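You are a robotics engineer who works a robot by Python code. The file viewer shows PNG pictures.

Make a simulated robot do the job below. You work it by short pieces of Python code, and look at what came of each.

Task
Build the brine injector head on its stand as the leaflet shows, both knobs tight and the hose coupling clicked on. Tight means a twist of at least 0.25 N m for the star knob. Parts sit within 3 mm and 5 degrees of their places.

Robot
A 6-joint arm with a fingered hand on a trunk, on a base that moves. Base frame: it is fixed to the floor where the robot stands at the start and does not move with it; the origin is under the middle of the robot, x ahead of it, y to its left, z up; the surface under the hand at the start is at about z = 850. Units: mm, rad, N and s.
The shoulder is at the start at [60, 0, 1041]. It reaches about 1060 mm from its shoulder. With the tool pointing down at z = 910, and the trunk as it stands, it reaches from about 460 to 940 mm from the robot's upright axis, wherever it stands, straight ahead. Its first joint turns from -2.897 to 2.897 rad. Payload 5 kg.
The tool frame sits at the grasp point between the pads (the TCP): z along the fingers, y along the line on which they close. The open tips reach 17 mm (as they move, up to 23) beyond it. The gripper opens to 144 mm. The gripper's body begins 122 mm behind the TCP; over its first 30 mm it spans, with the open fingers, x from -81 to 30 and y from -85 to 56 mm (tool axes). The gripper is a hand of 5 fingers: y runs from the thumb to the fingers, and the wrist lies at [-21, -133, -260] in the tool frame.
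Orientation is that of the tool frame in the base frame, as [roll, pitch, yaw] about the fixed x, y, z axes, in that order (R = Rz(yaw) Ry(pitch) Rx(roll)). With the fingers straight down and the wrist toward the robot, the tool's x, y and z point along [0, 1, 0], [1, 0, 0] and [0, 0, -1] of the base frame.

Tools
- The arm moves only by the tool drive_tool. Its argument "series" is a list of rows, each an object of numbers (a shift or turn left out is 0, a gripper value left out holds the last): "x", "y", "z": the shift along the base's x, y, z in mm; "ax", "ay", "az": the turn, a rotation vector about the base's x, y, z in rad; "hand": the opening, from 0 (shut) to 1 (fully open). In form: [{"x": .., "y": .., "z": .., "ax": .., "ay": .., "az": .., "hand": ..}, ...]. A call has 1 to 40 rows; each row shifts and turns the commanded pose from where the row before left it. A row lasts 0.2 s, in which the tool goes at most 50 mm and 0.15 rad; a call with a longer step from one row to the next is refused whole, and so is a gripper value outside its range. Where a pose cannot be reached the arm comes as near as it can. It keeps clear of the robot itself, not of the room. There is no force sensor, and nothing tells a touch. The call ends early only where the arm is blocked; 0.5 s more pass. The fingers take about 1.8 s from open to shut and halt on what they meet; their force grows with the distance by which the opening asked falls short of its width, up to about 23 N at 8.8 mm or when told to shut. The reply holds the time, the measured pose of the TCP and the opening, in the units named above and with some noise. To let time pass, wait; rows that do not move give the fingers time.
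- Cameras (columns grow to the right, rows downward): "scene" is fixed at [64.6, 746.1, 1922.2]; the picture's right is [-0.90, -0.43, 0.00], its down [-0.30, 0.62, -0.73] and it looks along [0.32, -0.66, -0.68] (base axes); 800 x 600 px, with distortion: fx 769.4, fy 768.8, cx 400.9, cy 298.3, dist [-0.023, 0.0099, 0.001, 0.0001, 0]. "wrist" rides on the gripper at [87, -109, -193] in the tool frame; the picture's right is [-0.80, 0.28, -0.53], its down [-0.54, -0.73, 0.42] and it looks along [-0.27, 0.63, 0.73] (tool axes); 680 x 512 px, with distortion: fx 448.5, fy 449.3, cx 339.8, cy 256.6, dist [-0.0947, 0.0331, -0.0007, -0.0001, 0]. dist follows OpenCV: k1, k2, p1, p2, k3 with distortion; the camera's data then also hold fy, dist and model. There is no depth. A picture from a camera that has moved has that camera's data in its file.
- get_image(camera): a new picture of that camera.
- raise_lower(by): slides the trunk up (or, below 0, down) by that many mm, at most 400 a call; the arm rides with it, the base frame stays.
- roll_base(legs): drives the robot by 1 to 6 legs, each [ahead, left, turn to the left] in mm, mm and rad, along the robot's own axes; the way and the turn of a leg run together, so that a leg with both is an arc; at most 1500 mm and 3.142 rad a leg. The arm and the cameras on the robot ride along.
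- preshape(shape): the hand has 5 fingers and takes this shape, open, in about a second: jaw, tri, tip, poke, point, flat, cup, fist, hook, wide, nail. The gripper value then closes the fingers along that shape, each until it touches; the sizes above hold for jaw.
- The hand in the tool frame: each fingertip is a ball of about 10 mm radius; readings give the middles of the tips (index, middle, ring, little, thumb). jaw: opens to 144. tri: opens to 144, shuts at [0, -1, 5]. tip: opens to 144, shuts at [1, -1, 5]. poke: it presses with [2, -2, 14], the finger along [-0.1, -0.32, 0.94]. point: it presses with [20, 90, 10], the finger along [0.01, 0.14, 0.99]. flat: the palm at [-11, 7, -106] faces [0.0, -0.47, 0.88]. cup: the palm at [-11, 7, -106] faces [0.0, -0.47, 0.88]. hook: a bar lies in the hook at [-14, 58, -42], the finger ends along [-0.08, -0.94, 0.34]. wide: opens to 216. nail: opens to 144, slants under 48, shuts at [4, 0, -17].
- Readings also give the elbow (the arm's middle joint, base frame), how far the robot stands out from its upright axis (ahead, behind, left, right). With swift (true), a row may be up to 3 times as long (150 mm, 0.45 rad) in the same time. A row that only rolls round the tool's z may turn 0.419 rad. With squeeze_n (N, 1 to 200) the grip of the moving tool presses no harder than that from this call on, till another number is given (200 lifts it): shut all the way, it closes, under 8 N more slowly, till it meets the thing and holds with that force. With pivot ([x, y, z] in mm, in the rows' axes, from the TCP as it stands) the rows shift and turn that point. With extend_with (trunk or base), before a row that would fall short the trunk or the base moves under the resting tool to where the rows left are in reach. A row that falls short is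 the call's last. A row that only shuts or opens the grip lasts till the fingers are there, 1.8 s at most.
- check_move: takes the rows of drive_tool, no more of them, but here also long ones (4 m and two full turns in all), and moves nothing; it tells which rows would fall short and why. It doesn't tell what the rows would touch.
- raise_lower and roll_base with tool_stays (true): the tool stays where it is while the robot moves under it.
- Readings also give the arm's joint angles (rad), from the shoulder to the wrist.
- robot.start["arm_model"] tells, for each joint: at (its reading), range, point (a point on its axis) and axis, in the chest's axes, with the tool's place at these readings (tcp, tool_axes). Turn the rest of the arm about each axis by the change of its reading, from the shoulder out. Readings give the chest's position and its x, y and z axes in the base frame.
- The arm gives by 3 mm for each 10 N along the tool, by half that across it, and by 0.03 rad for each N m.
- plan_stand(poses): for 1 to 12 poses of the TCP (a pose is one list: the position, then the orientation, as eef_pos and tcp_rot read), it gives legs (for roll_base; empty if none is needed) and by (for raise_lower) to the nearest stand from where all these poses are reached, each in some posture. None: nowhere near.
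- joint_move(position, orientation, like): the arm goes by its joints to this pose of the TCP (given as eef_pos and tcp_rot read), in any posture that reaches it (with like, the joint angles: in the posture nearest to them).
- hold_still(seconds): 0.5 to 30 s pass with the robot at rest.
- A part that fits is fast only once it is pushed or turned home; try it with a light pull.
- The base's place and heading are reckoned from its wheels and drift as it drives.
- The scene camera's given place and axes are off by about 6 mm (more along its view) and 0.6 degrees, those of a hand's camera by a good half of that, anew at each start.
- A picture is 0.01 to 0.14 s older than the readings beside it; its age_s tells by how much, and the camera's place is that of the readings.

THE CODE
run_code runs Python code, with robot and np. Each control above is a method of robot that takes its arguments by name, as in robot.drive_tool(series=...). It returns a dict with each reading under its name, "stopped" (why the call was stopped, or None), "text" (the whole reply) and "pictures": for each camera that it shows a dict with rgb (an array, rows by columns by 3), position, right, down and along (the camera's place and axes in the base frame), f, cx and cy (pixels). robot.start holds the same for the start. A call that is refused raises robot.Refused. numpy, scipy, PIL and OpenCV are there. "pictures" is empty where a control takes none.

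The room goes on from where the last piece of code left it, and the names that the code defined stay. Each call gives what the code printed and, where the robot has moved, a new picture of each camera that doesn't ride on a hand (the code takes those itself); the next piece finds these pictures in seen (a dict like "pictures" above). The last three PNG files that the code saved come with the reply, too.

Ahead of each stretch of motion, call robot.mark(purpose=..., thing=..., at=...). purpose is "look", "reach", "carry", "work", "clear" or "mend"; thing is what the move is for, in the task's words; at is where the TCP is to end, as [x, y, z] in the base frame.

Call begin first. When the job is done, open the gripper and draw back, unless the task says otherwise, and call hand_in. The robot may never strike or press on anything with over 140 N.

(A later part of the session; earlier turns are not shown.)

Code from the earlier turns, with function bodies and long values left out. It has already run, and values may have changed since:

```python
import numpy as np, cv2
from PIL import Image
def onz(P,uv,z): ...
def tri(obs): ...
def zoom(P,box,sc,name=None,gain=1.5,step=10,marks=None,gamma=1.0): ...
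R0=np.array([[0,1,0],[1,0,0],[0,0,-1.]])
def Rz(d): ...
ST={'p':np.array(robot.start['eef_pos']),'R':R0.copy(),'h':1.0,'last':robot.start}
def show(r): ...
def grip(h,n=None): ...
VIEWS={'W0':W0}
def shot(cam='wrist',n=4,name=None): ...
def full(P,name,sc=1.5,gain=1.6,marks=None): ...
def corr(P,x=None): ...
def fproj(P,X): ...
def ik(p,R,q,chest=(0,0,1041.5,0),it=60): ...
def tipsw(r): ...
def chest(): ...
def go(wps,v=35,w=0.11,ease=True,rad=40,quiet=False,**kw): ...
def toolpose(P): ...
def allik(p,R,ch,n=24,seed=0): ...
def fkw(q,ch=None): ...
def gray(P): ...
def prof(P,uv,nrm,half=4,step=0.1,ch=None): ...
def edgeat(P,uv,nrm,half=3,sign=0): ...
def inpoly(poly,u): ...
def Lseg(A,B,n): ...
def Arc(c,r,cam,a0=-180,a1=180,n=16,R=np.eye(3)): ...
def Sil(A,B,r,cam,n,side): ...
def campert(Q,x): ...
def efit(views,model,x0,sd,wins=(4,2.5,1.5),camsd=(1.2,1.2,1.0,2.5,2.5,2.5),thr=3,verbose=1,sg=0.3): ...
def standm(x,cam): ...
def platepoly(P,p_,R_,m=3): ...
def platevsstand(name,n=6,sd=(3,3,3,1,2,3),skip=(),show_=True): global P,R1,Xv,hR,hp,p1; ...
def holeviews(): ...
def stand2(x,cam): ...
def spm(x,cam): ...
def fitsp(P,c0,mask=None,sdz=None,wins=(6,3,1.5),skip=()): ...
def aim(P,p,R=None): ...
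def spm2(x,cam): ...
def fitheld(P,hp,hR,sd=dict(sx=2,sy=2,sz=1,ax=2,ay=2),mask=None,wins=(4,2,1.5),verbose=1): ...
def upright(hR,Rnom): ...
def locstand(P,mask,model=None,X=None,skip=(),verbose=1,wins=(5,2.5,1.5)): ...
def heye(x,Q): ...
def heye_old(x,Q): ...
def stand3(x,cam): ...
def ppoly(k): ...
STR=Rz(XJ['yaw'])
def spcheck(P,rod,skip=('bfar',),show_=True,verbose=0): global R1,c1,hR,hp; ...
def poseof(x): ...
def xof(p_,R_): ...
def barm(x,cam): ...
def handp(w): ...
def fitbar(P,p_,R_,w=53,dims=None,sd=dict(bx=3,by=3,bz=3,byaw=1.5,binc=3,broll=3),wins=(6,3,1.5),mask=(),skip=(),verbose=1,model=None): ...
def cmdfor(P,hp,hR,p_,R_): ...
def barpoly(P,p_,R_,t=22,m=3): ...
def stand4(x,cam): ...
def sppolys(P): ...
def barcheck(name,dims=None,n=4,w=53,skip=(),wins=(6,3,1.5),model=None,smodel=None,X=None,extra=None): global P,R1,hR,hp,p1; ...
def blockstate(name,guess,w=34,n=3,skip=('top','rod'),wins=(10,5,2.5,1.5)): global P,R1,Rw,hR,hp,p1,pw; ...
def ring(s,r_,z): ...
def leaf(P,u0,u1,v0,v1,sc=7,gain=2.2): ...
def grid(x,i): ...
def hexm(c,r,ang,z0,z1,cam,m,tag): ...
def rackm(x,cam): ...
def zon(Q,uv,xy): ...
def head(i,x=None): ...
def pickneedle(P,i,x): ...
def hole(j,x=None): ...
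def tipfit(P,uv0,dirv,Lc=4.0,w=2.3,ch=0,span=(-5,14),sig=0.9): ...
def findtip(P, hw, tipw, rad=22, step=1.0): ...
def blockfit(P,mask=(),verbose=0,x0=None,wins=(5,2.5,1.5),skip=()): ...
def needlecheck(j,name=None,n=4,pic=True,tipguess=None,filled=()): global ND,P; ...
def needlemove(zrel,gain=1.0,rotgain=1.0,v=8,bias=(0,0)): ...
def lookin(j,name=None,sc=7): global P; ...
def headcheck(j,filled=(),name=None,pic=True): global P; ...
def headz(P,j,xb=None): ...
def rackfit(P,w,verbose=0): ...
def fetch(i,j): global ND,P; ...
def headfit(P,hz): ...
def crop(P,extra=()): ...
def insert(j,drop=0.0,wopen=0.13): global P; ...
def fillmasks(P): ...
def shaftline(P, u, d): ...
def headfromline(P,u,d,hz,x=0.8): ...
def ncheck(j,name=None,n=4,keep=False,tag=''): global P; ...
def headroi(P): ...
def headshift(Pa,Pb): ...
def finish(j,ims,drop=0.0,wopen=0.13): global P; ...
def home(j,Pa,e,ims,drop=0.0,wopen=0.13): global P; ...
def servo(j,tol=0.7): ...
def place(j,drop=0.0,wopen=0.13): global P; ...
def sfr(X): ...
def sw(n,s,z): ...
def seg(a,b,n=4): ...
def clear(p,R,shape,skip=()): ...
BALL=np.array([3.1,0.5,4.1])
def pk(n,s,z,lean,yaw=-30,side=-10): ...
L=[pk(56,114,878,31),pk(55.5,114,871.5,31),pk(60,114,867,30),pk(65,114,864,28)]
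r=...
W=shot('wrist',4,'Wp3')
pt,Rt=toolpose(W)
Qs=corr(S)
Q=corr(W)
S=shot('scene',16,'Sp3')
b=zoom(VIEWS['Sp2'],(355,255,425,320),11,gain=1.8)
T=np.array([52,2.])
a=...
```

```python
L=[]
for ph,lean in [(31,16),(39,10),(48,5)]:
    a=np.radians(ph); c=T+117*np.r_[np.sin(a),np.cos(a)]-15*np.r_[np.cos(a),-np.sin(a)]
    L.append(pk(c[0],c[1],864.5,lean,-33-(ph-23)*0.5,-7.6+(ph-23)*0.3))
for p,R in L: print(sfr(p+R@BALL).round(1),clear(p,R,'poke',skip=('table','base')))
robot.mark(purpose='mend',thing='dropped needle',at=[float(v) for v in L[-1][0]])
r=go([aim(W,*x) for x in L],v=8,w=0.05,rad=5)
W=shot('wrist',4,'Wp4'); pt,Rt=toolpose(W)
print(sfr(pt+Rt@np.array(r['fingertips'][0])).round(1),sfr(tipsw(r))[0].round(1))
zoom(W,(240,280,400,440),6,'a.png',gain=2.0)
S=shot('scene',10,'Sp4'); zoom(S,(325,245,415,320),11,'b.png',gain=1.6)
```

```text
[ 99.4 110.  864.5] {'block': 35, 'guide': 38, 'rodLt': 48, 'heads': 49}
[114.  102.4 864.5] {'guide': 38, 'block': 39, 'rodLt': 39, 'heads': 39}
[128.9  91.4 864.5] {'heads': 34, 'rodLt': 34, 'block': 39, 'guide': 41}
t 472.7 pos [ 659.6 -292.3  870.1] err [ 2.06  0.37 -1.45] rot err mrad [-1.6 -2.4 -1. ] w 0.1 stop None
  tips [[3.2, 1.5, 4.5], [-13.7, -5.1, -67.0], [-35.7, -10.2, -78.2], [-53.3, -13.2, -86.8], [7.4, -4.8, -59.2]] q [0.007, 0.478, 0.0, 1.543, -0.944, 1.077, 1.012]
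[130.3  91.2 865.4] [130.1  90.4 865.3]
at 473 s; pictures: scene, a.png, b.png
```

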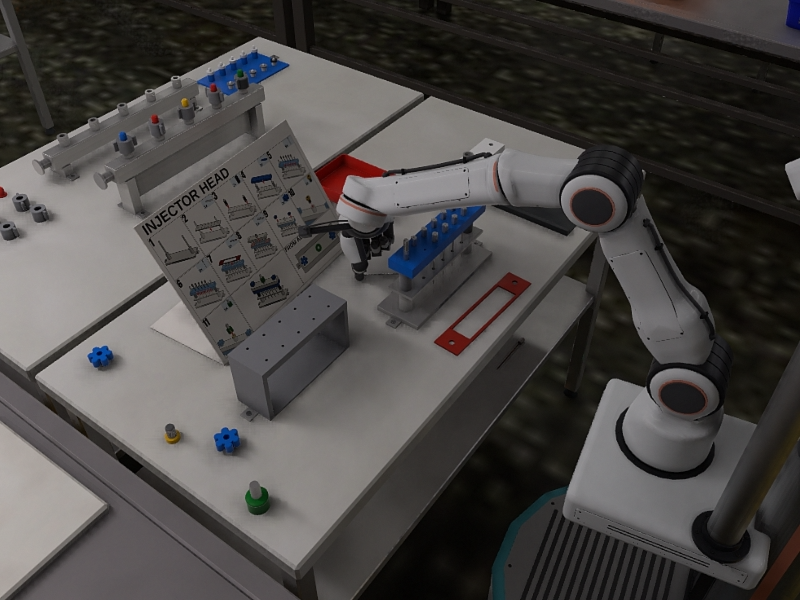

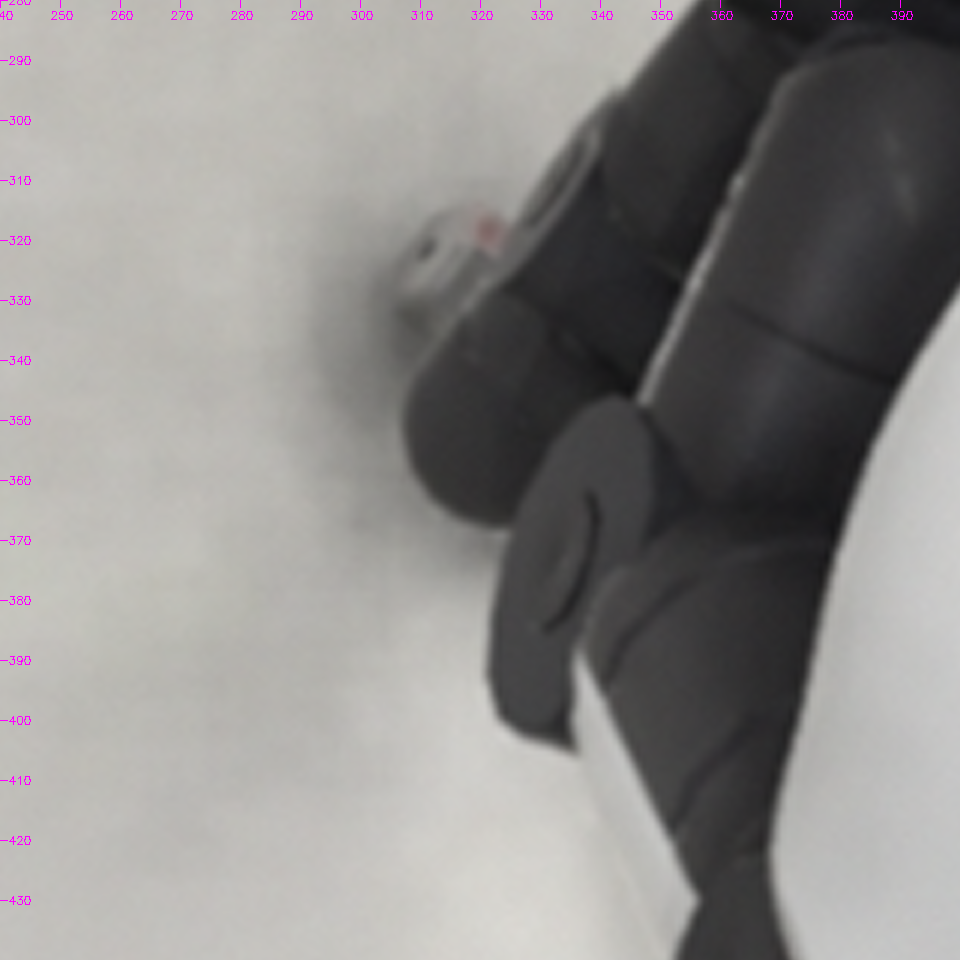

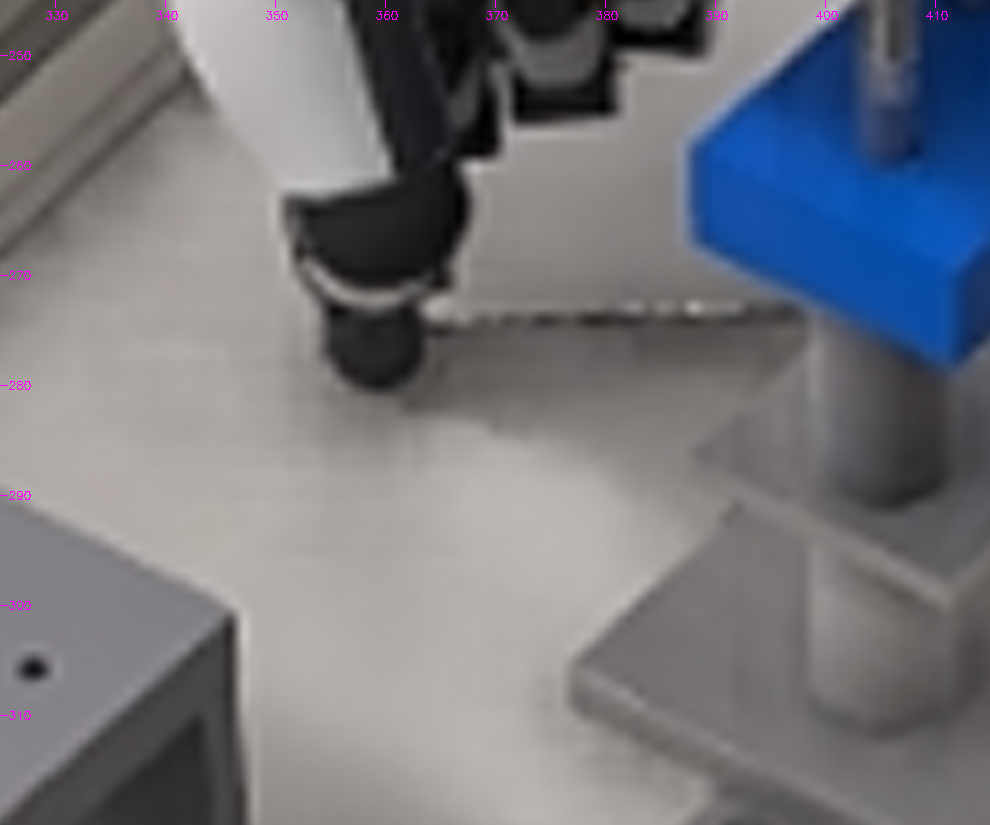

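```python
Qs=corr(S); Q=corr(W)
A=np.array([sfr(np.ravel(onz(Qs,uv,z)))[:2] for uv,z in [((368,273.7),857),((395,273.1),854.5)]]); d=A[0]-A[1]; ph=np.degrees(np.arctan2(d[0],d[1])); print(A,ph)
he=sfr(np.ravel(onz(Q,(311,321.5),857.5))); print(he)
hc=he[:2]-9*d/np.linalg.norm(d); print(hc)
RNp=STR@Rz(-ph)@R0; p=sw(hc[0],hc[1],915)-RNp@[4,0,-17]
print(clear(p,RNp,'nail'))
robot.mark(purpose='mend',thing='dropped needle',at=[float(v) for v in p])
pt,Rt=toolpose(W)
r=go([aim(W,pt+STR@[-3,3,12],Rt),aim(W,p+[0,0,10],RNp)],v=20,w=0.08,rad=8)
r=robot.preshape(shape='nail'); ST['h']=1.0; show(r)
W=shot('wrist',4,'Wp5'); full(W,'a.png',1.5,1.6)
```

```text
[[125.26  62.8 ]
 [ 82.13  25.93]] 49.47281821036017
[147.89  89.9  857.5 ]
[141.05  84.05]
{'block': 42, 'rodLt': 44, 'heads': 46, 'table': 53}
t 474.0 pos [ 669.3 -302.8  906.6] err [ 2.72  0.18 -2.8 ] rot err mrad [0.  0.1 4.1] w 0.1 stop None
  tips [[3.2, 1.5, 4.5], [-13.7, -5.1, -67.0], [-35.7, -10.2, -78.2], [-53.3, -13.2, -86.8], [7.4, -4.8, -59.2]] q [0.009, 0.431, 0.0, 1.536, -0.99, 1.093, 1.089]
t 474.9 pos [ 669.2 -302.8  906.3] err [ 2.62  0.18 -3.1 ] rot err mrad [-2.7  0.8  4.1] w 133.3 stop None
  tips [[0.5, 75.2, 6.1], [-13.7, -5.1, -67.0], [-35.7, -10.2, -78.2], [-51.7, -12.0, -86.9], [-0.7, -77.3, 4.1]] q [0.009, 0.433, 0.0, 1.536, -0.99, 1.093, 1.089]
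at 475 s; pictures: scene, a.png
```

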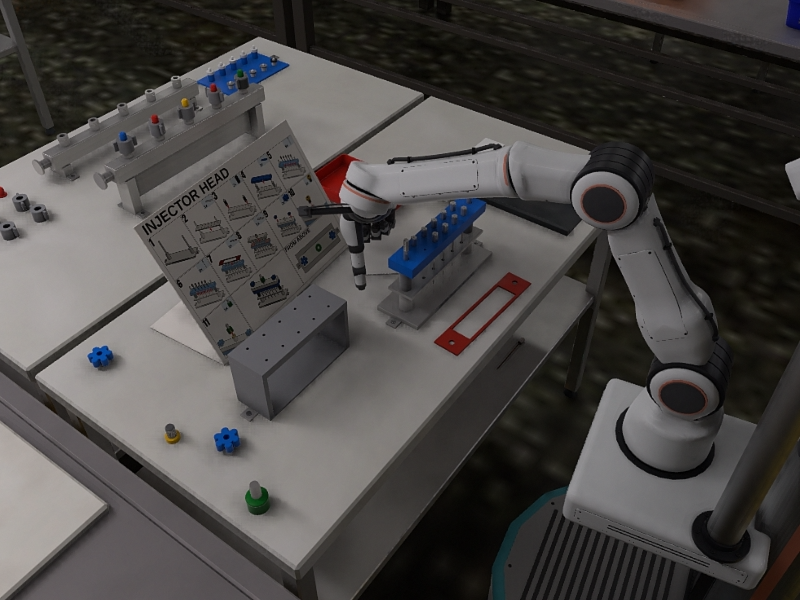

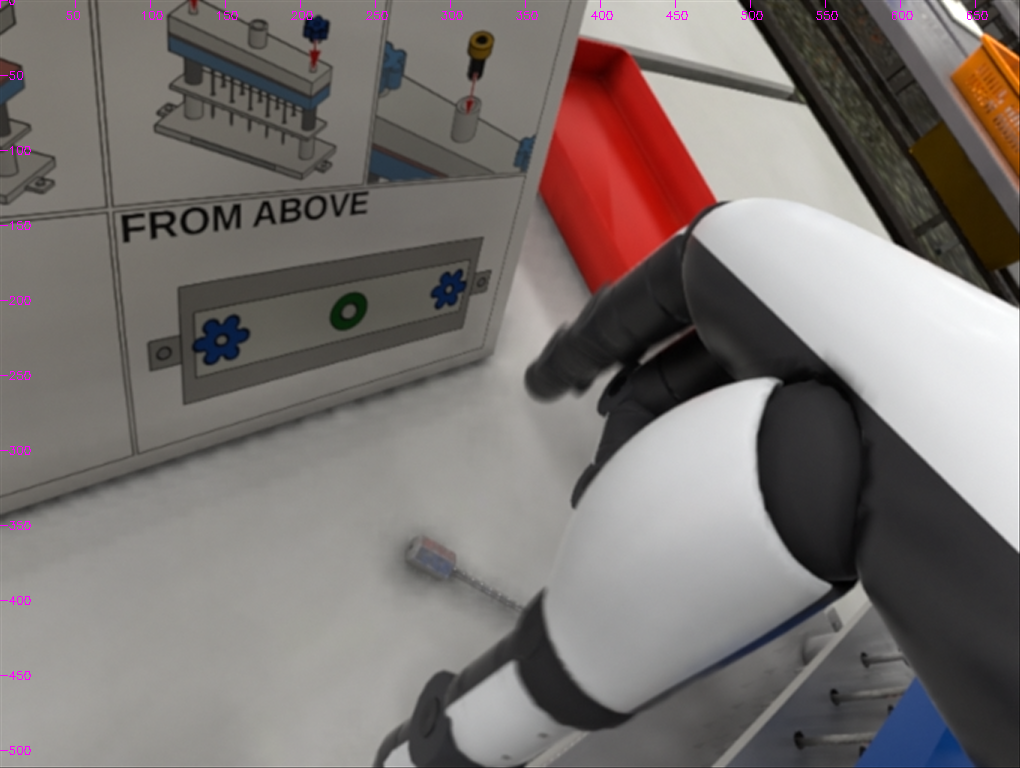

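```python
W=shot('wrist',6,'Wp5'); Q=corr(W)
zoom(W,(255,340,365,420),9,'a.png',gain=1.6)
print(robot.get_image(camera='wrist')['text'][:500])
```

```text
taken
at 478 s; pictures: a.png
```

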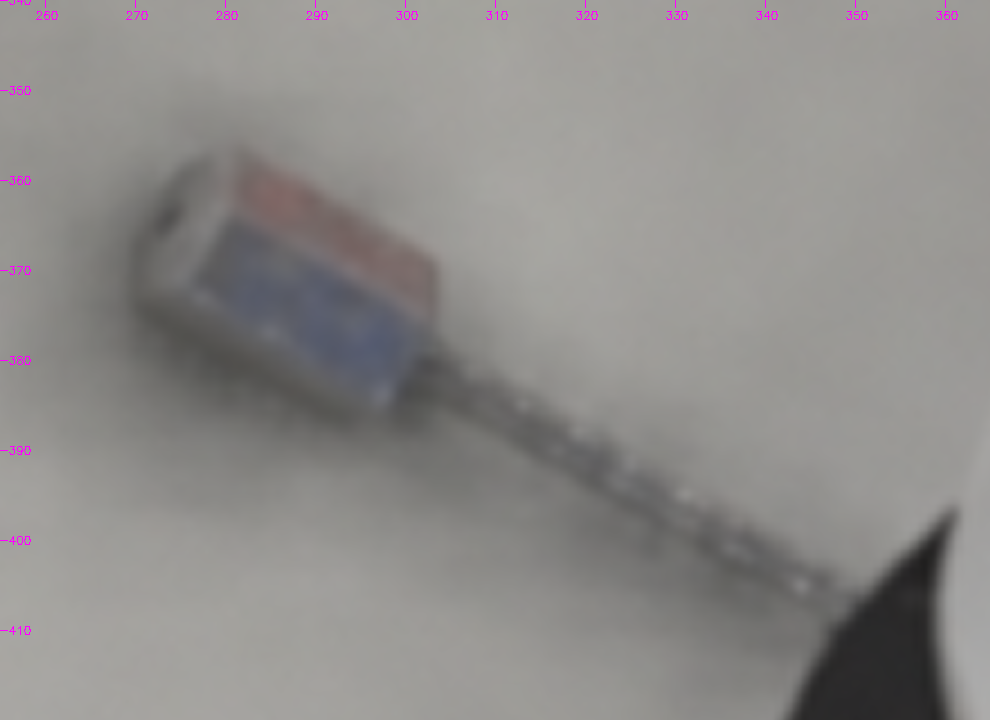

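```python
he=np.ravel(onz(Q,(274,364.3),857.7)); sh=np.ravel(onz(Q,(347,406),856.0)); d=(he-sh)[:2]; d/=np.linalg.norm(d)
print(sfr(he),sfr(sh),np.degrees(np.arctan2(d[0],d[1])))
HC=np.r_[he[:2]-9*d,857.5]; yawN=-np.degrees(np.arctan2(d[0],d[1])); RNp=Rz(yawN)@R0
p=np.r_[HC[:2],885]-RNp@[3,0,-15]; print(p,clear(p,RNp,'nail'))
robot.mark(purpose='mend',thing='dropped needle',at=[float(v) for v in p-[0,0,23]])
cp,cR=aim(W,p+[0,0,10],RNp)
r=go([(cp,cR,0.165)],v=3,w=0.03)
r=grip(0.165)
W=shot('wrist',4,'Wp6'); full(W,'a.png',1.5,1.6); zoom(W,(260,270,420,420),6,'b.png',gain=2.2)
```

```text
[147.17  88.94 857.7 ] [104.79  51.38 856.  ] 58.2116540047549
[ 669.09 -302.32  870.  ] {'table': 25, 'rodLt': 28, 'heads': 29, 'block': 33}
t 480.2 pos [ 669.1 -303.   877.7] err [ 1.65  0.26 -2.87] rot err mrad [-3.5  1.9  2.2] w 25.9 stop None
  tips [[4.3, 23.6, -15.4], [-12.3, -5.4, -66.5], [-35.2, -9.9, -78.2], [-51.0, -11.3, -88.2], [3.8, -23.3, -17.6]] q [0.01, 0.461, 0.0, 1.569, -1.0, 1.031, 1.148]
t 480.4 pos [ 669.  -303.   877.8] err [ 1.55  0.26 -2.77] rot err mrad [-3.5  1.9  2.2] w 24.5 stop None
  tips [[4.3, 23.6, -15.4], [-12.3, -5.4, -66.5], [-35.2, -9.9, -78.2], [-51.0, -11.3, -88.2], [3.3, -23.2, -16.6]] q [0.01, 0.461, 0.0, 1.569, -1.0, 1.031, 1.148]
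at 480 s; pictures: scene, a.png, b.png
```

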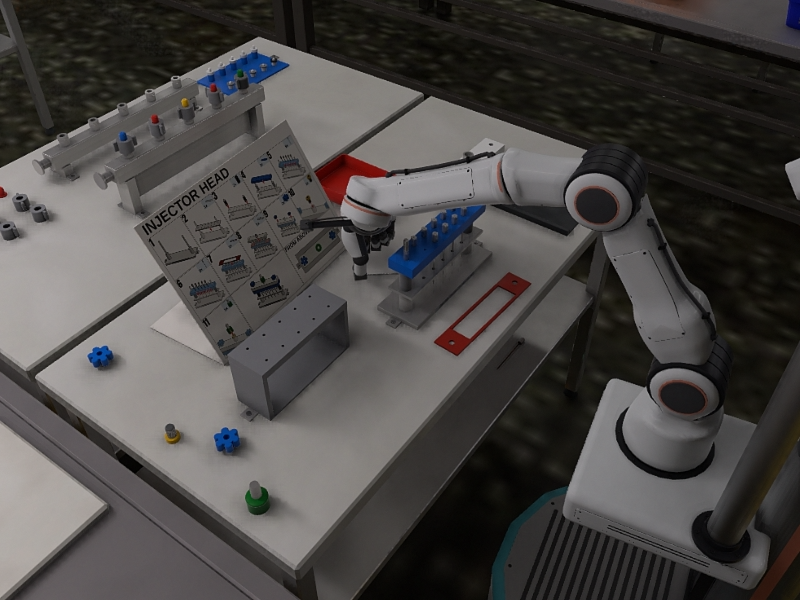

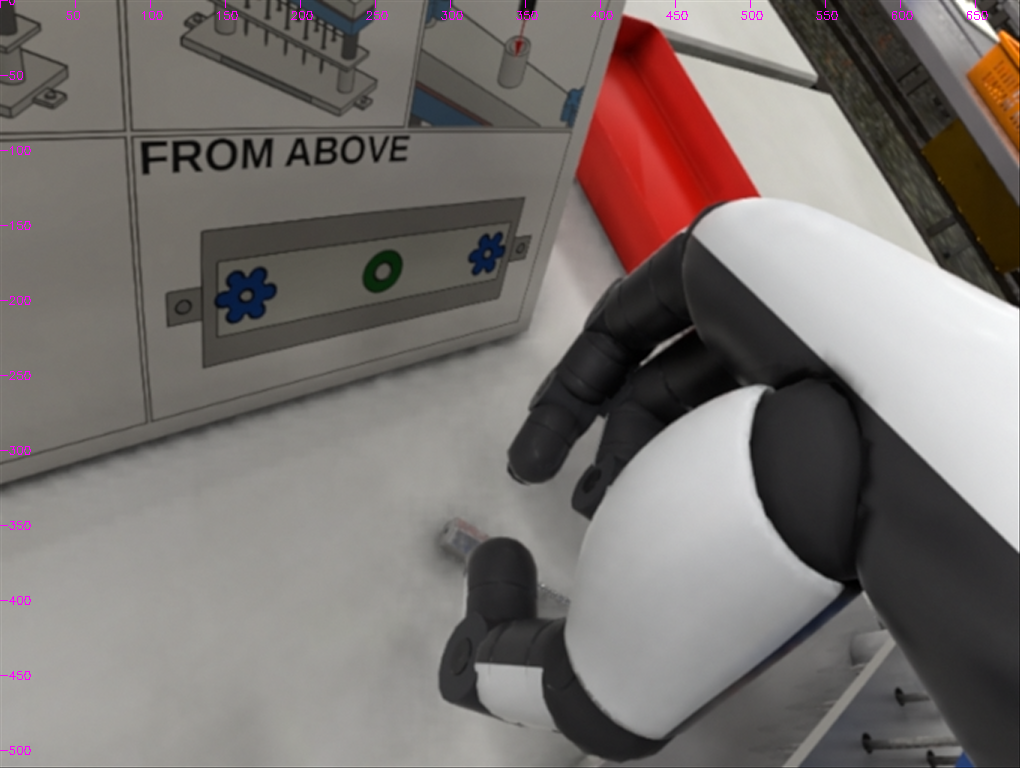

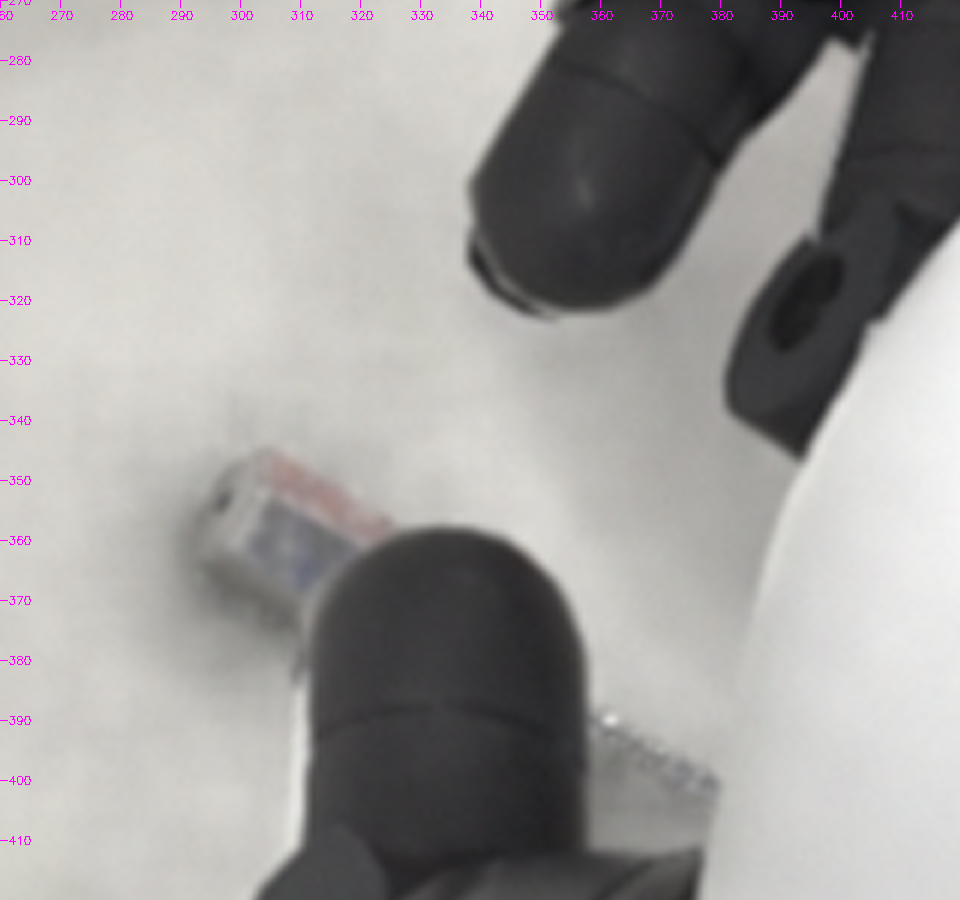

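```python
Q=corr(W); pt,Rt=toolpose(W)
M=[]
for tl in (-10,-5,0,5,10,20):
    for yw in (0,):
        a=np.radians(tl); t=np.array([4,0,-11.5])+119.2*np.array([-np.cos(a),0,np.sin(a)]); uv=fproj(Q,pt+Rt@t)[0]; M.append(uv); print(tl,uv.round(1))
for yw in (-5,5,10):
    a=np.radians(yw); t=np.array([4,0,-11.5])+119.2*np.array([-np.cos(a),-np.sin(a),0]); uv=fproj(Q,pt+Rt@t)[0]; M.append(uv); print('yaw',yw,uv.round(1))
zoom(W,(420,380,580,510),6,'a.png',gain=1.8,marks=np.array(M))
he2=np.ravel(onz(Q,(297,353.5),857.7)); print(he2-he, (he2-9*np.r_[d,0]-pt)@Rt)
print(tri([corr(VIEWS['Wp5']),Q],[(274,364.3),(297,353.5)]) )
```

```text
-10 [530.  435.3]
-5 [516.4 438.8]
0 [502.4 441.5]
5 [488.2 443.4]
10 [473.8 444.6]
20 [444.7 444.9]
yaw -5 [503.2 424.4]
yaw 5 [500.6 458.6]
yaw 10 [497.5 475.8]
[-0.17  2.45  0.  ] [ 3.54 -0.89 20.52]
Traceback (most recent call last):
  File "code198", line 10, in <module>
    print(tri([corr(VIEWS['Wp5']),Q],[(274,364.3),(297,353.5)]) )
          ~~~^^^^^^^^^^^^^^^^^^^^^^^^^^^^^^^^^^^^^^^^^^^^^^^^^^
TypeError: tri() takes 1 positional argument but 2 were given
at 480 s; pictures: a.png
```

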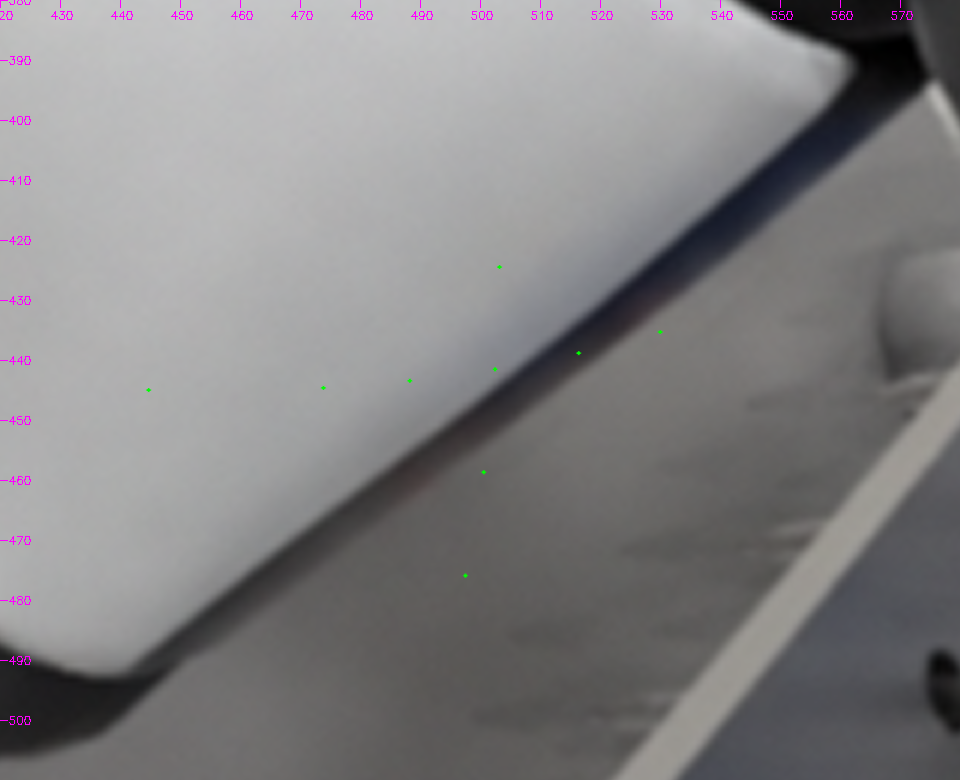

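```python
ch0=chest(); print(ch0, robot.start['arm_model'] if 0 else '')
print([np.round(j['range'],2) for j in robot.start['arm_model']['joints']] if 'joints' in robot.start['arm_model'] else robot.start['arm_model'].keys())
def Rins(sign,phi,tilt=0):
    z=STR@[np.cos(np.radians(phi)),np.sin(np.radians(phi)),0]; x=np.array([0,0,sign*1.]); R=np.c_[x,np.cross(z,x),z]
    return R
HP=np.array([4,0,-11.5]); h9=hole(9)
for sign in(1,-1):
  for phi in(-60,-30,0,30):
    R=Rins(sign,phi); 
    for back,up in((0,0),(0,150),(150,0),(250,0)):
        o=[]
        for zz in(1115,1015):
            p=np.r_[h9[:2],zz]-R@HP; s=allik(p,R,ch0+[-back,0,up],n=6); o.append([q.round(1).tolist() for q in s][:2])
        print(sign,phi,back,up,o[0][:1],len(o[0]),o[1][:1],len(o[1]))
    print('   ',clear(np.r_[h9[:2],1015]-R@HP,R,'nail'))
```

```text
(-53.8, -199.9, 987.1, np.float64(0.5156620156177408)) 
dict_keys(['at', 'range', 'point', 'axis', 'slides', 'tcp', 'tool_axes'])
Traceback (most recent call last):
  File "code199", line 13, in <module>
    p=np.r_[h9[:2],zz]-R@HP; s=allik(p,R,ch0+[-back,0,up],n=6); o.append([q.round(1).tolist() for q in s][:2])
                                         ~~~^~~~~~~~~~~~~
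TypeError: can only concatenate tuple (not "list") to tuple
at 480 s; pictures: none, as the robot has not moved
```

```python
ch0=np.array(chest(),float); print(robot.start['arm_model']['range'])
for sign in(1,-1):
  for phi in(-60,-30,0,30):
    R=Rins(sign,phi); 
    for back,up in((0,0),(0,150),(150,0),(250,0)):
        o=[]
        for zz in(1115,1015):
            p=np.r_[h9[:2],zz]-R@HP; s=allik(p,R,tuple(ch0+[-back,0,up,0]),n=6); o.append([q.round(1).tolist() for q in s])
        print(sign,phi,back,up,o[0][:2],o[1][:2])
    print('   ',clear(np.r_[h9[:2],1015]-R@HP,R,'nail'))
```

```text
[[-2.86234, 2.86234], [-1.46608, 2.05949], [0.0, 0.0], [0.03491, 2.56563], [-2.86234, 2.86234], [-2.86234, 2.86234], [-3.00197, 3.00197]]
1 -60 0 0 [] [[-0.3, 0.7, 0.0, 1.6, -2.3, 2.7, 2.8]]
1 -60 0 150 [[-0.3, 0.8, 0.0, 1.6, -2.2, 2.6, 3.0]] []
1 -60 150 0 [] []
1 -60 250 0 [] []
    {'block': -13, 'rodLt': -2, 'heads': -1, 'rack': 2}
1 -30 0 0 [[-0.4, 0.2, 0.0, 2.1, 2.4, -2.1, 1.4]] [[-0.4, 0.4, 0.0, 2.1, 2.4, -2.1, 1.6]]
1 -30 0 150 [[-0.4, 0.5, 0.0, 2.1, 2.4, -2.0, 1.7]] [[-0.4, 0.8, 0.0, 2.1, -2.1, 2.0, -2.5], [-0.4, 0.8, 0.0, 2.1, 2.4, -2.0, 1.9]]
1 -30 150 0 [[-0.3, 0.5, 0.0, 1.6, 2.3, -2.0, 1.2]] [[-0.3, 0.7, 0.0, 1.6, 2.3, -2.0, 1.4]]
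1 -30 250 0 [[-0.2, 0.8, 0.0, 1.1, 2.2, -1.9, 1.0], [-0.2, 0.8, 0.0, 1.1, -2.2, 1.9, 2.9]] [[-0.2, 0.9, 0.0, 1.2, 2.2, -1.9, 1.2]]
    {'rodLt': -12, 'heads': 0, 'block': 9, 'rodL': 25}
1 0 0 0 [[-0.3, -0.2, 0.0, 2.5, 1.7, -1.5, 1.2]] [[-0.3, 0.1, 0.0, 2.6, 1.6, -1.6, 1.6]]
1 0 0 150 [[-0.3, 0.3, 0.0, 2.5, 1.6, -1.7, 1.8]] [[-0.3, 0.6, 0.0, 2.5, 1.7, -1.9, 2.1]]
1 0 150 0 [[-0.2, 0.2, 0.0, 2.1, 1.6, -1.4, 1.2]] [[-0.2, 0.4, 0.0, 2.1, 1.5, -1.5, 1.4]]
1 0 250 0 [[-0.1, 0.4, 0.0, 1.7, 1.6, -1.3, 1.1]] [[-0.1, 0.6, 0.0, 1.8, 1.5, -1.4, 1.3]]
    {'heads': -3, 'block': 11, 'rodLt': 13, 'guide': 34}
1 30 0 0 [] []
1 30 0 150 [] []
1 30 150 0 [[0.1, 0.1, 0.0, 2.3, 0.5, -0.9, 1.6]] [[0.1, 0.3, 0.0, 2.3, 0.5, -1.2, 1.8]]
1 30 250 0 [[0.1, 0.3, 0.0, 2.0, 0.5, -0.8, 1.6]] [[0.1, 0.5, 0.0, 2.0, 0.5, -1.1, 1.7]]
    {'block': -5, 'heads': -3, 'guide': 23, 'rodLt': 24}
-1 -60 0 0 [[-0.3, -0.2, 0.0, 2.4, 1.5, -1.2, -2.1], [-0.3, -0.2, 0.0, 2.4, -2.3, 1.2, 0.4]] [[-0.3, -0.0, 0.0, 2.5, 1.4, -1.4, -1.7], [-0.3, -0.0, 0.0, 2.5, -2.5, 1.4, 0.6]]
-1 -60 0 150 [[-0.3, 0.1, 0.0, 2.5, 1.4, -1.5, -1.5], [-0.3, 0.1, 0.0, 2.5, -2.6, 1.5, 0.7]] [[-0.3, 0.5, 0.0, 2.5, 1.4, -1.7, -1.2], [-0.3, 0.5, 0.0, 2.5, -2.8, 1.7, 0.9]]
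-1 -60 150 0 [[-0.2, 0.2, 0.0, 2.0, 1.4, -1.1, -2.1], [-0.2, 0.2, 0.0, 2.0, -2.4, 1.1, 0.4]] [[-0.2, 0.3, 0.0, 2.1, 1.3, -1.2, -1.8], [-0.2, 0.3, 0.0, 2.1, -2.5, 1.2, 0.6]]
-1 -60 250 0 [[-0.2, 0.4, 0.0, 1.6, 1.4, -1.0, -2.2], [-0.2, 0.4, 0.0, 1.6, -2.3, 1.0, 0.4]] [[-0.2, 0.5, 0.0, 1.7, 1.3, -1.1, -2.0], [-0.2, 0.5, 0.0, 1.7, -2.5, 1.1, 0.6]]
    {'rodLt': -12, 'heads': 1, 'block': 2, 'rodL': 26}
-1 -30 0 0 [] []
-1 -30 0 150 [] []
-1 -30 150 0 [[0.1, -0.0, 0.0, 2.2, 0.1, -0.7, -1.3]] [[0.1, 0.2, 0.0, 2.3, 0.2, -1.0, -1.3], [0.1, 0.2, 0.0, 2.3, 2.8, 1.0, 1.3]]
-1 -30 250 0 [[0.1, 0.2, 0.0, 1.9, 0.1, -0.6, -1.4]] [[0.1, 0.4, 0.0, 2.0, 0.2, -0.9, -1.3]]
    {'rodLt': -12, 'heads': 2, 'block': 4, 'rodL': 28}
-1 0 0 0 [[0.6, -0.3, 0.0, 2.4, -0.9, -1.4, -0.2], [0.6, -0.3, 0.0, 2.4, 1.4, 1.4, 2.1]] [[0.6, -0.0, 0.0, 2.5, -0.7, -1.5, -0.5], [0.6, -0.0, 0.0, 2.5, 1.5, 1.5, 1.7]]
-1 0 0 150 [[0.6, 0.1, 0.0, 2.5, -0.7, -1.6, -0.6], [0.6, 0.1, 0.0, 2.5, 1.5, 1.6, 1.5]] [[0.6, 0.5, 0.0, 2.5, -0.6, -1.8, -0.8], [0.6, 0.5, 0.0, 2.5, 1.5, 1.8, 1.2]]
-1 0 150 0 [[0.4, 0.1, 0.0, 2.1, -0.8, -1.2, -0.4], [0.4, 0.1, 0.0, 2.1, 1.7, 1.2, 2.1]] [[0.4, 0.3, 0.0, 2.1, -0.7, -1.4, -0.6], [0.4, 0.3, 0.0, 2.1, 1.7, 1.4, 1.8]]
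-1 0 250 0 [[0.4, 0.3, 0.0, 1.8, -0.8, -1.1, -0.4], [0.4, 0.3, 0.0, 1.8, 1.7, 1.1, 2.2]] [[0.4, 0.5, 0.0, 1.8, -0.7, -1.2, -0.5], [0.4, 0.5, 0.0, 1.8, 1.8, 1.2, 1.9]]
    {'heads': -1, 'block': 10, 'rodLt': 10, 'rodL': 34}
-1 30 0 0 [[0.8, 0.1, 0.0, 2.0, -0.9, -2.1, 0.1], [0.8, 0.1, 0.0, 2.0, 0.7, 2.1, 1.8]] [[0.8, 0.3, 0.0, 2.1, -1.0, -2.1, -0.1], [0.8, 0.3, 0.0, 2.1, 0.7, 2.1, 1.6]]
-1 30 0 150 [[0.8, 0.4, 0.0, 2.1, -1.0, -2.1, -0.3], [0.8, 0.4, 0.0, 2.1, 0.7, 2.1, 1.5]] [[0.8, 0.6, 0.0, 2.1, -1.1, -2.0, -0.5], [0.8, 0.6, 0.0, 2.1, 0.7, 2.0, 1.3]]
-1 30 150 0 [[0.6, 0.4, 0.0, 1.6, -1.0, -1.9, 0.1], [0.6, 0.4, 0.0, 1.6, 1.0, 1.9, 2.1]] [[0.6, 0.6, 0.0, 1.7, -1.0, -1.9, -0.1], [0.6, 0.6, 0.0, 1.7, 1.0, 1.9, 1.8]]
-1 30 250 0 [[0.5, 0.7, 0.0, 1.2, -1.0, -1.8, 0.2], [0.5, 0.7, 0.0, 1.2, 1.0, 1.8, 2.2]] [[0.5, 0.8, 0.0, 1.3, -1.0, -1.8, 0.0], [0.5, 0.8, 0.0, 1.3, 1.1, 1.8, 2.0]]
    {'heads': -6, 'block': 6, 'rodLt': 24, 'rodL': 43}
at 480 s; pictures: none, as the robot has not moved
```

```python
HC=he2-9*np.r_[d,0]
RNp=Rz(yawN+4)@R0
p=HC-RNp@[0.8,0,-7.0]; print(p,clear(p,RNp,'nail',skip=('table',)))
robot.mark(purpose='mend',thing='dropped needle',at=[float(v) for v in p])
r=go([aim(W,p,RNp)],v=8,w=0.03)
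W=shot('wrist',4,'Wp7'); zoom(W,(280,270,420,420),6,'b.png',gain=2.2); zoom(W,(420,380,580,510),6,'a.png',gain=1.8)
pt,Rt=toolpose(W); print((HC-pt)@Rt, pt)
S=shot('scene',10,'Sp7'); zoom(S,(335,245,405,300),14,'c.png',gain=1.6)
```

```text
[ 670.83 -298.76  850.7 ] {'rodLt': 22, 'block': 23, 'heads': 26, 'leaflet': 32}
t 481.6 pos [ 671.2 -299.6  851.1] err [ 1.9   1.5  -1.94] rot err mrad [-5.1 -1.9  4.4] w 24.5 stop None
  tips [[4.3, 23.6, -15.4], [-12.3, -5.4, -66.5], [-35.2, -9.9, -78.2], [-51.0, -11.3, -88.2], [3.3, -23.2, -16.6]] q [0.017, 0.473, 0.0, 1.627, -1.005, 0.906, 1.187]
[ 0.85 -0.28 -7.09] [ 670.98 -299.05  850.61]
at 482 s; pictures: scene, b.png, a.png, c.png
```

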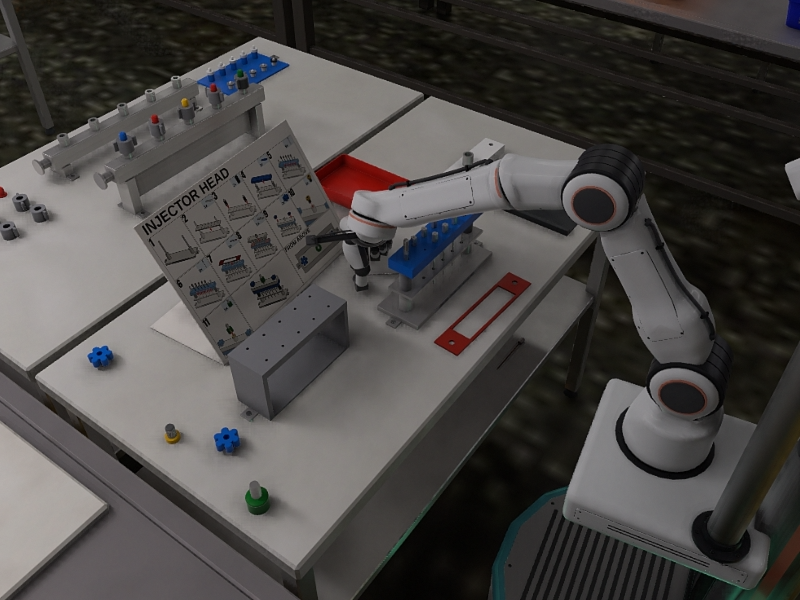

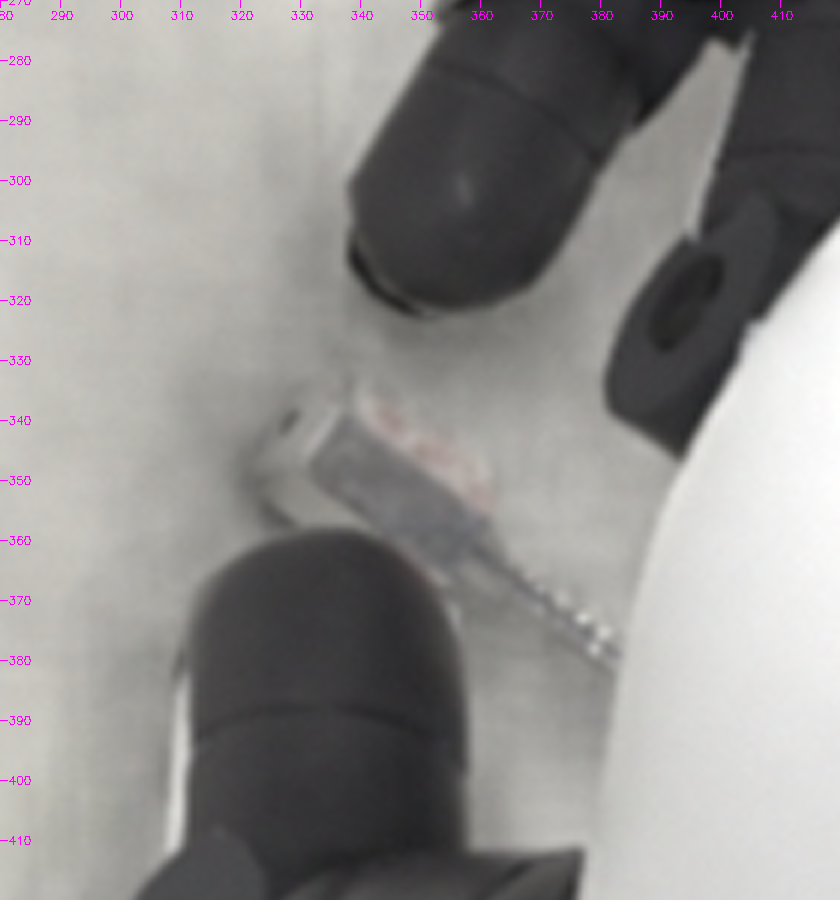

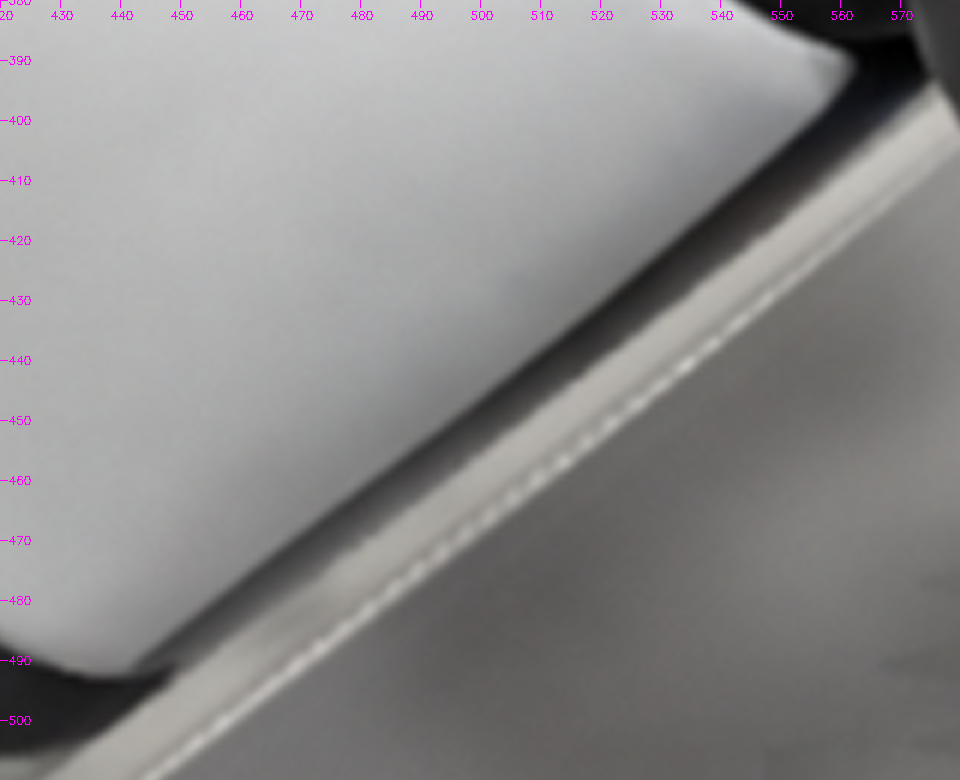

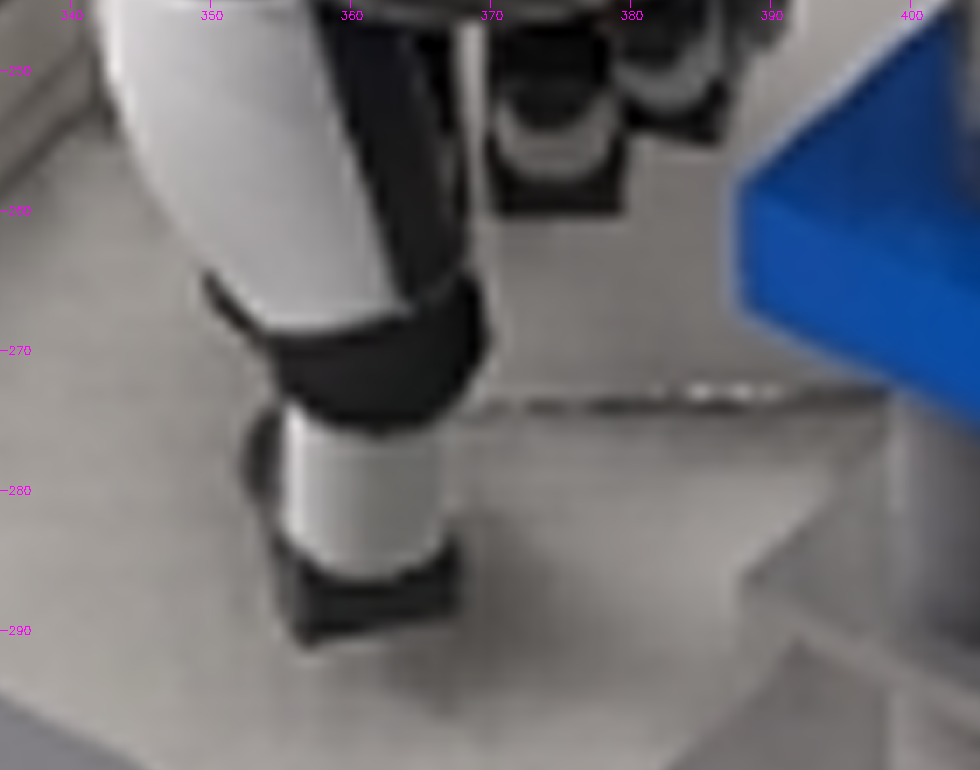

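```python
Q=corr(W); he3=np.ravel(onz(Q,(328.5,340.5),857.7)); HC=he3-9*np.r_[d,0]; print((HC-pt)@Rt)
p=HC-RNp@[1.3,0,-12.0]
r=go([aim(W,p,RNp)],v=3,w=0.03)
r=grip(0,5)
W=shot('wrist',4,'Wp8'); zoom(W,(280,270,420,420),6,'b.png',gain=2.2); zoom(W,(420,380,580,510),6,'a.png',gain=1.8)
pt,Rt=toolpose(W); print((HC-pt)@Rt, pt)
```

```text
[ 0.29 -0.44 -7.09]
t 482.4 pos [ 671.8 -299.7  845.6] err [ 3.6   1.61 -2.53] rot err mrad [-2.7 -1.2  4.5] w 24.5 stop None
  tips [[4.3, 23.6, -15.4], [-12.3, -5.4, -66.5], [-35.2, -9.9, -78.2], [-51.0, -11.3, -88.2], [3.3, -23.2, -16.6]] q [0.021, 0.478, 0.0, 1.627, -0.995, 0.901, 1.183]
t 484.1 pos [ 671.7 -299.8  845.2] err [ 3.5   1.51 -2.93] rot err mrad [-1.5 -2.8  4.5] w 3.3 stop None
  tips [[4.9, 8.5, -15.4], [-11.5, -6.5, -75.7], [-34.6, -9.7, -86.4], [-51.0, -9.8, -95.0], [2.5, -15.4, -18.7]] q [0.021, 0.478, 0.0, 1.627, -0.997, 0.899, 1.187]
[  1.3   -0.81 -11.87] [ 670.35 -299.85  845.82]
at 484 s; pictures: scene, b.png, a.png
```

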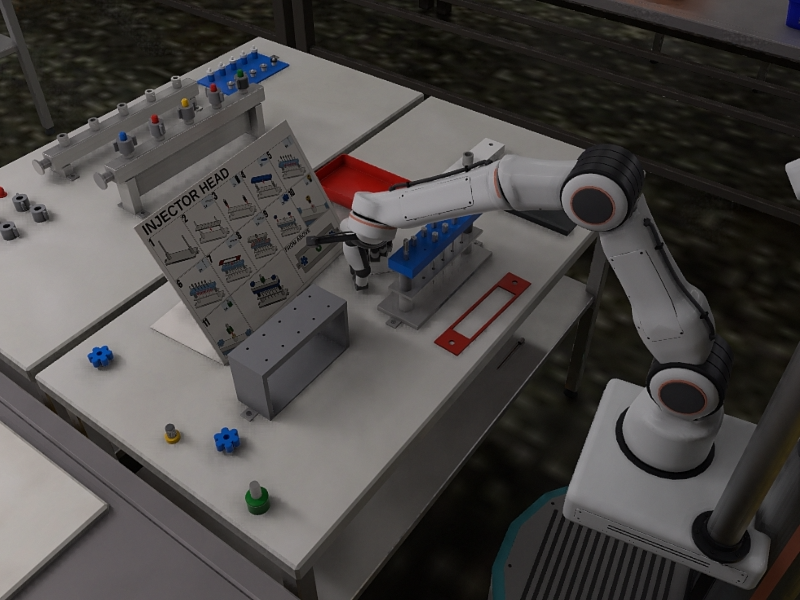

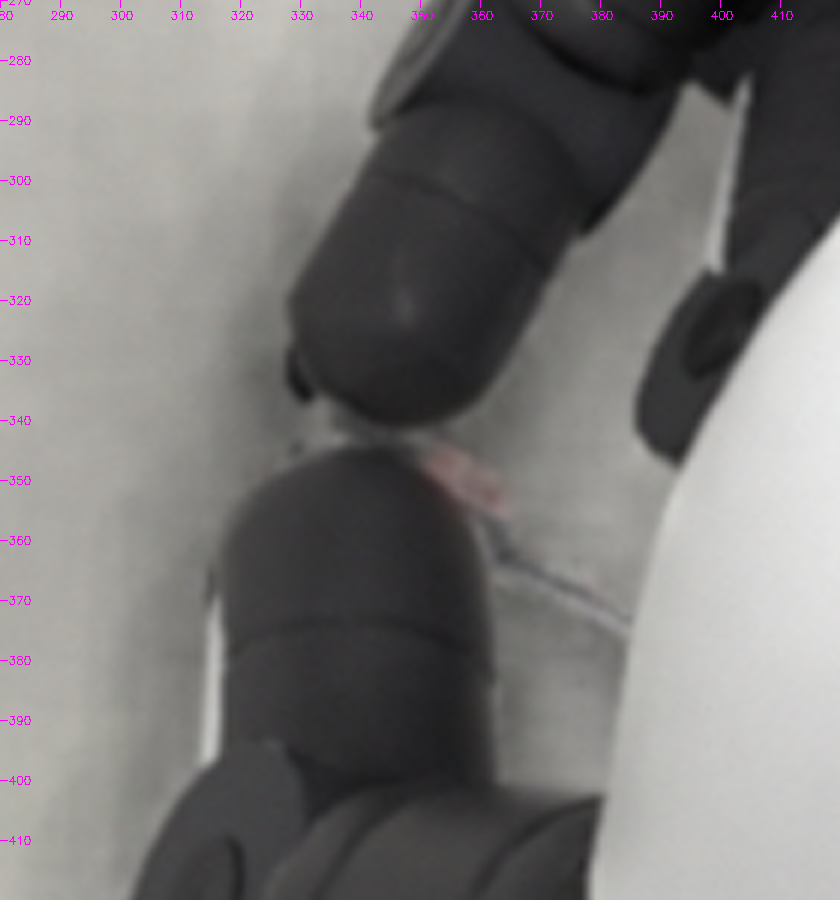

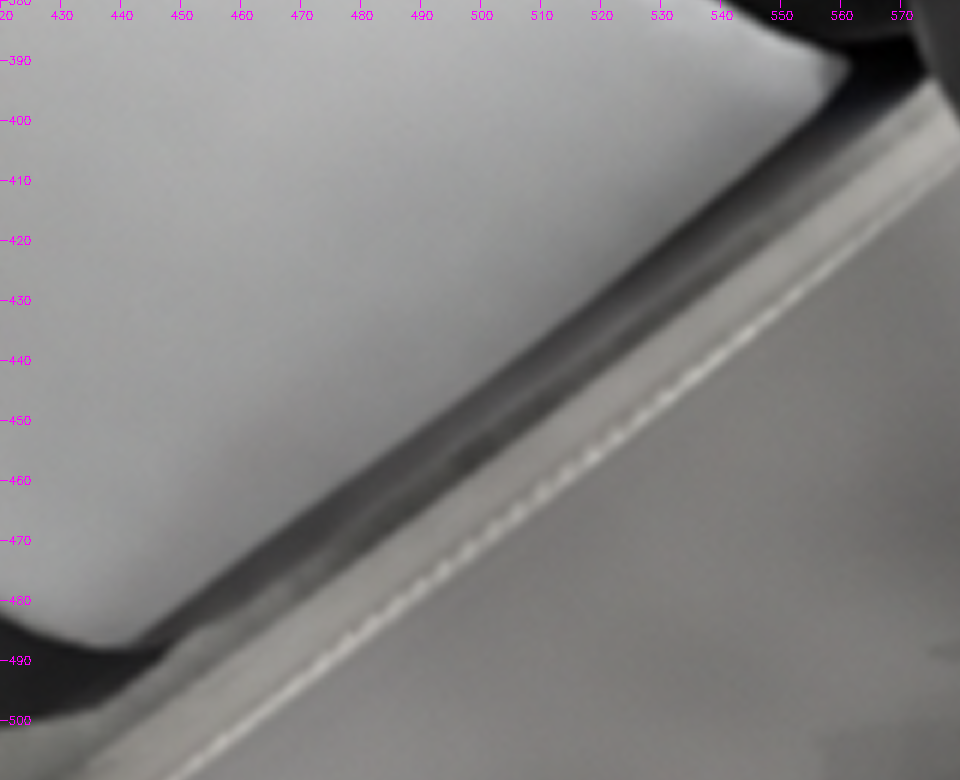

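```python
robot.mark(purpose='mend',thing='dropped needle',at=[float(v) for v in ST['p']+[0,0,16]])
r=go([(ST['p']+[0,0,16],None)],v=8,ease=False)
W=shot('wrist',4,'Wp9'); zoom(W,(280,270,420,420),6,'b.png',gain=2.2); zoom(W,(420,380,580,510),6,'a.png',gain=1.8)
S=shot('scene',10,'Sp9'); zoom(S,(335,245,405,300),14,'c.png',gain=1.6)
```

```text
t 485.0 pos [ 671.2 -299.8  861.6] err [ 3.    1.51 -2.53] rot err mrad [-1.5 -2.8  4.5] w 2.9 stop None
  tips [[4.9, 8.8, -15.1], [-12.2, -4.0, -81.0], [-35.7, -7.7, -90.9], [-52.1, -8.1, -98.1], [2.5, -15.4, -18.7]] q [0.019, 0.459, 0.0, 1.618, -0.983, 0.925, 1.15]
at 485 s; pictures: scene, b.png, a.png, c.png
```

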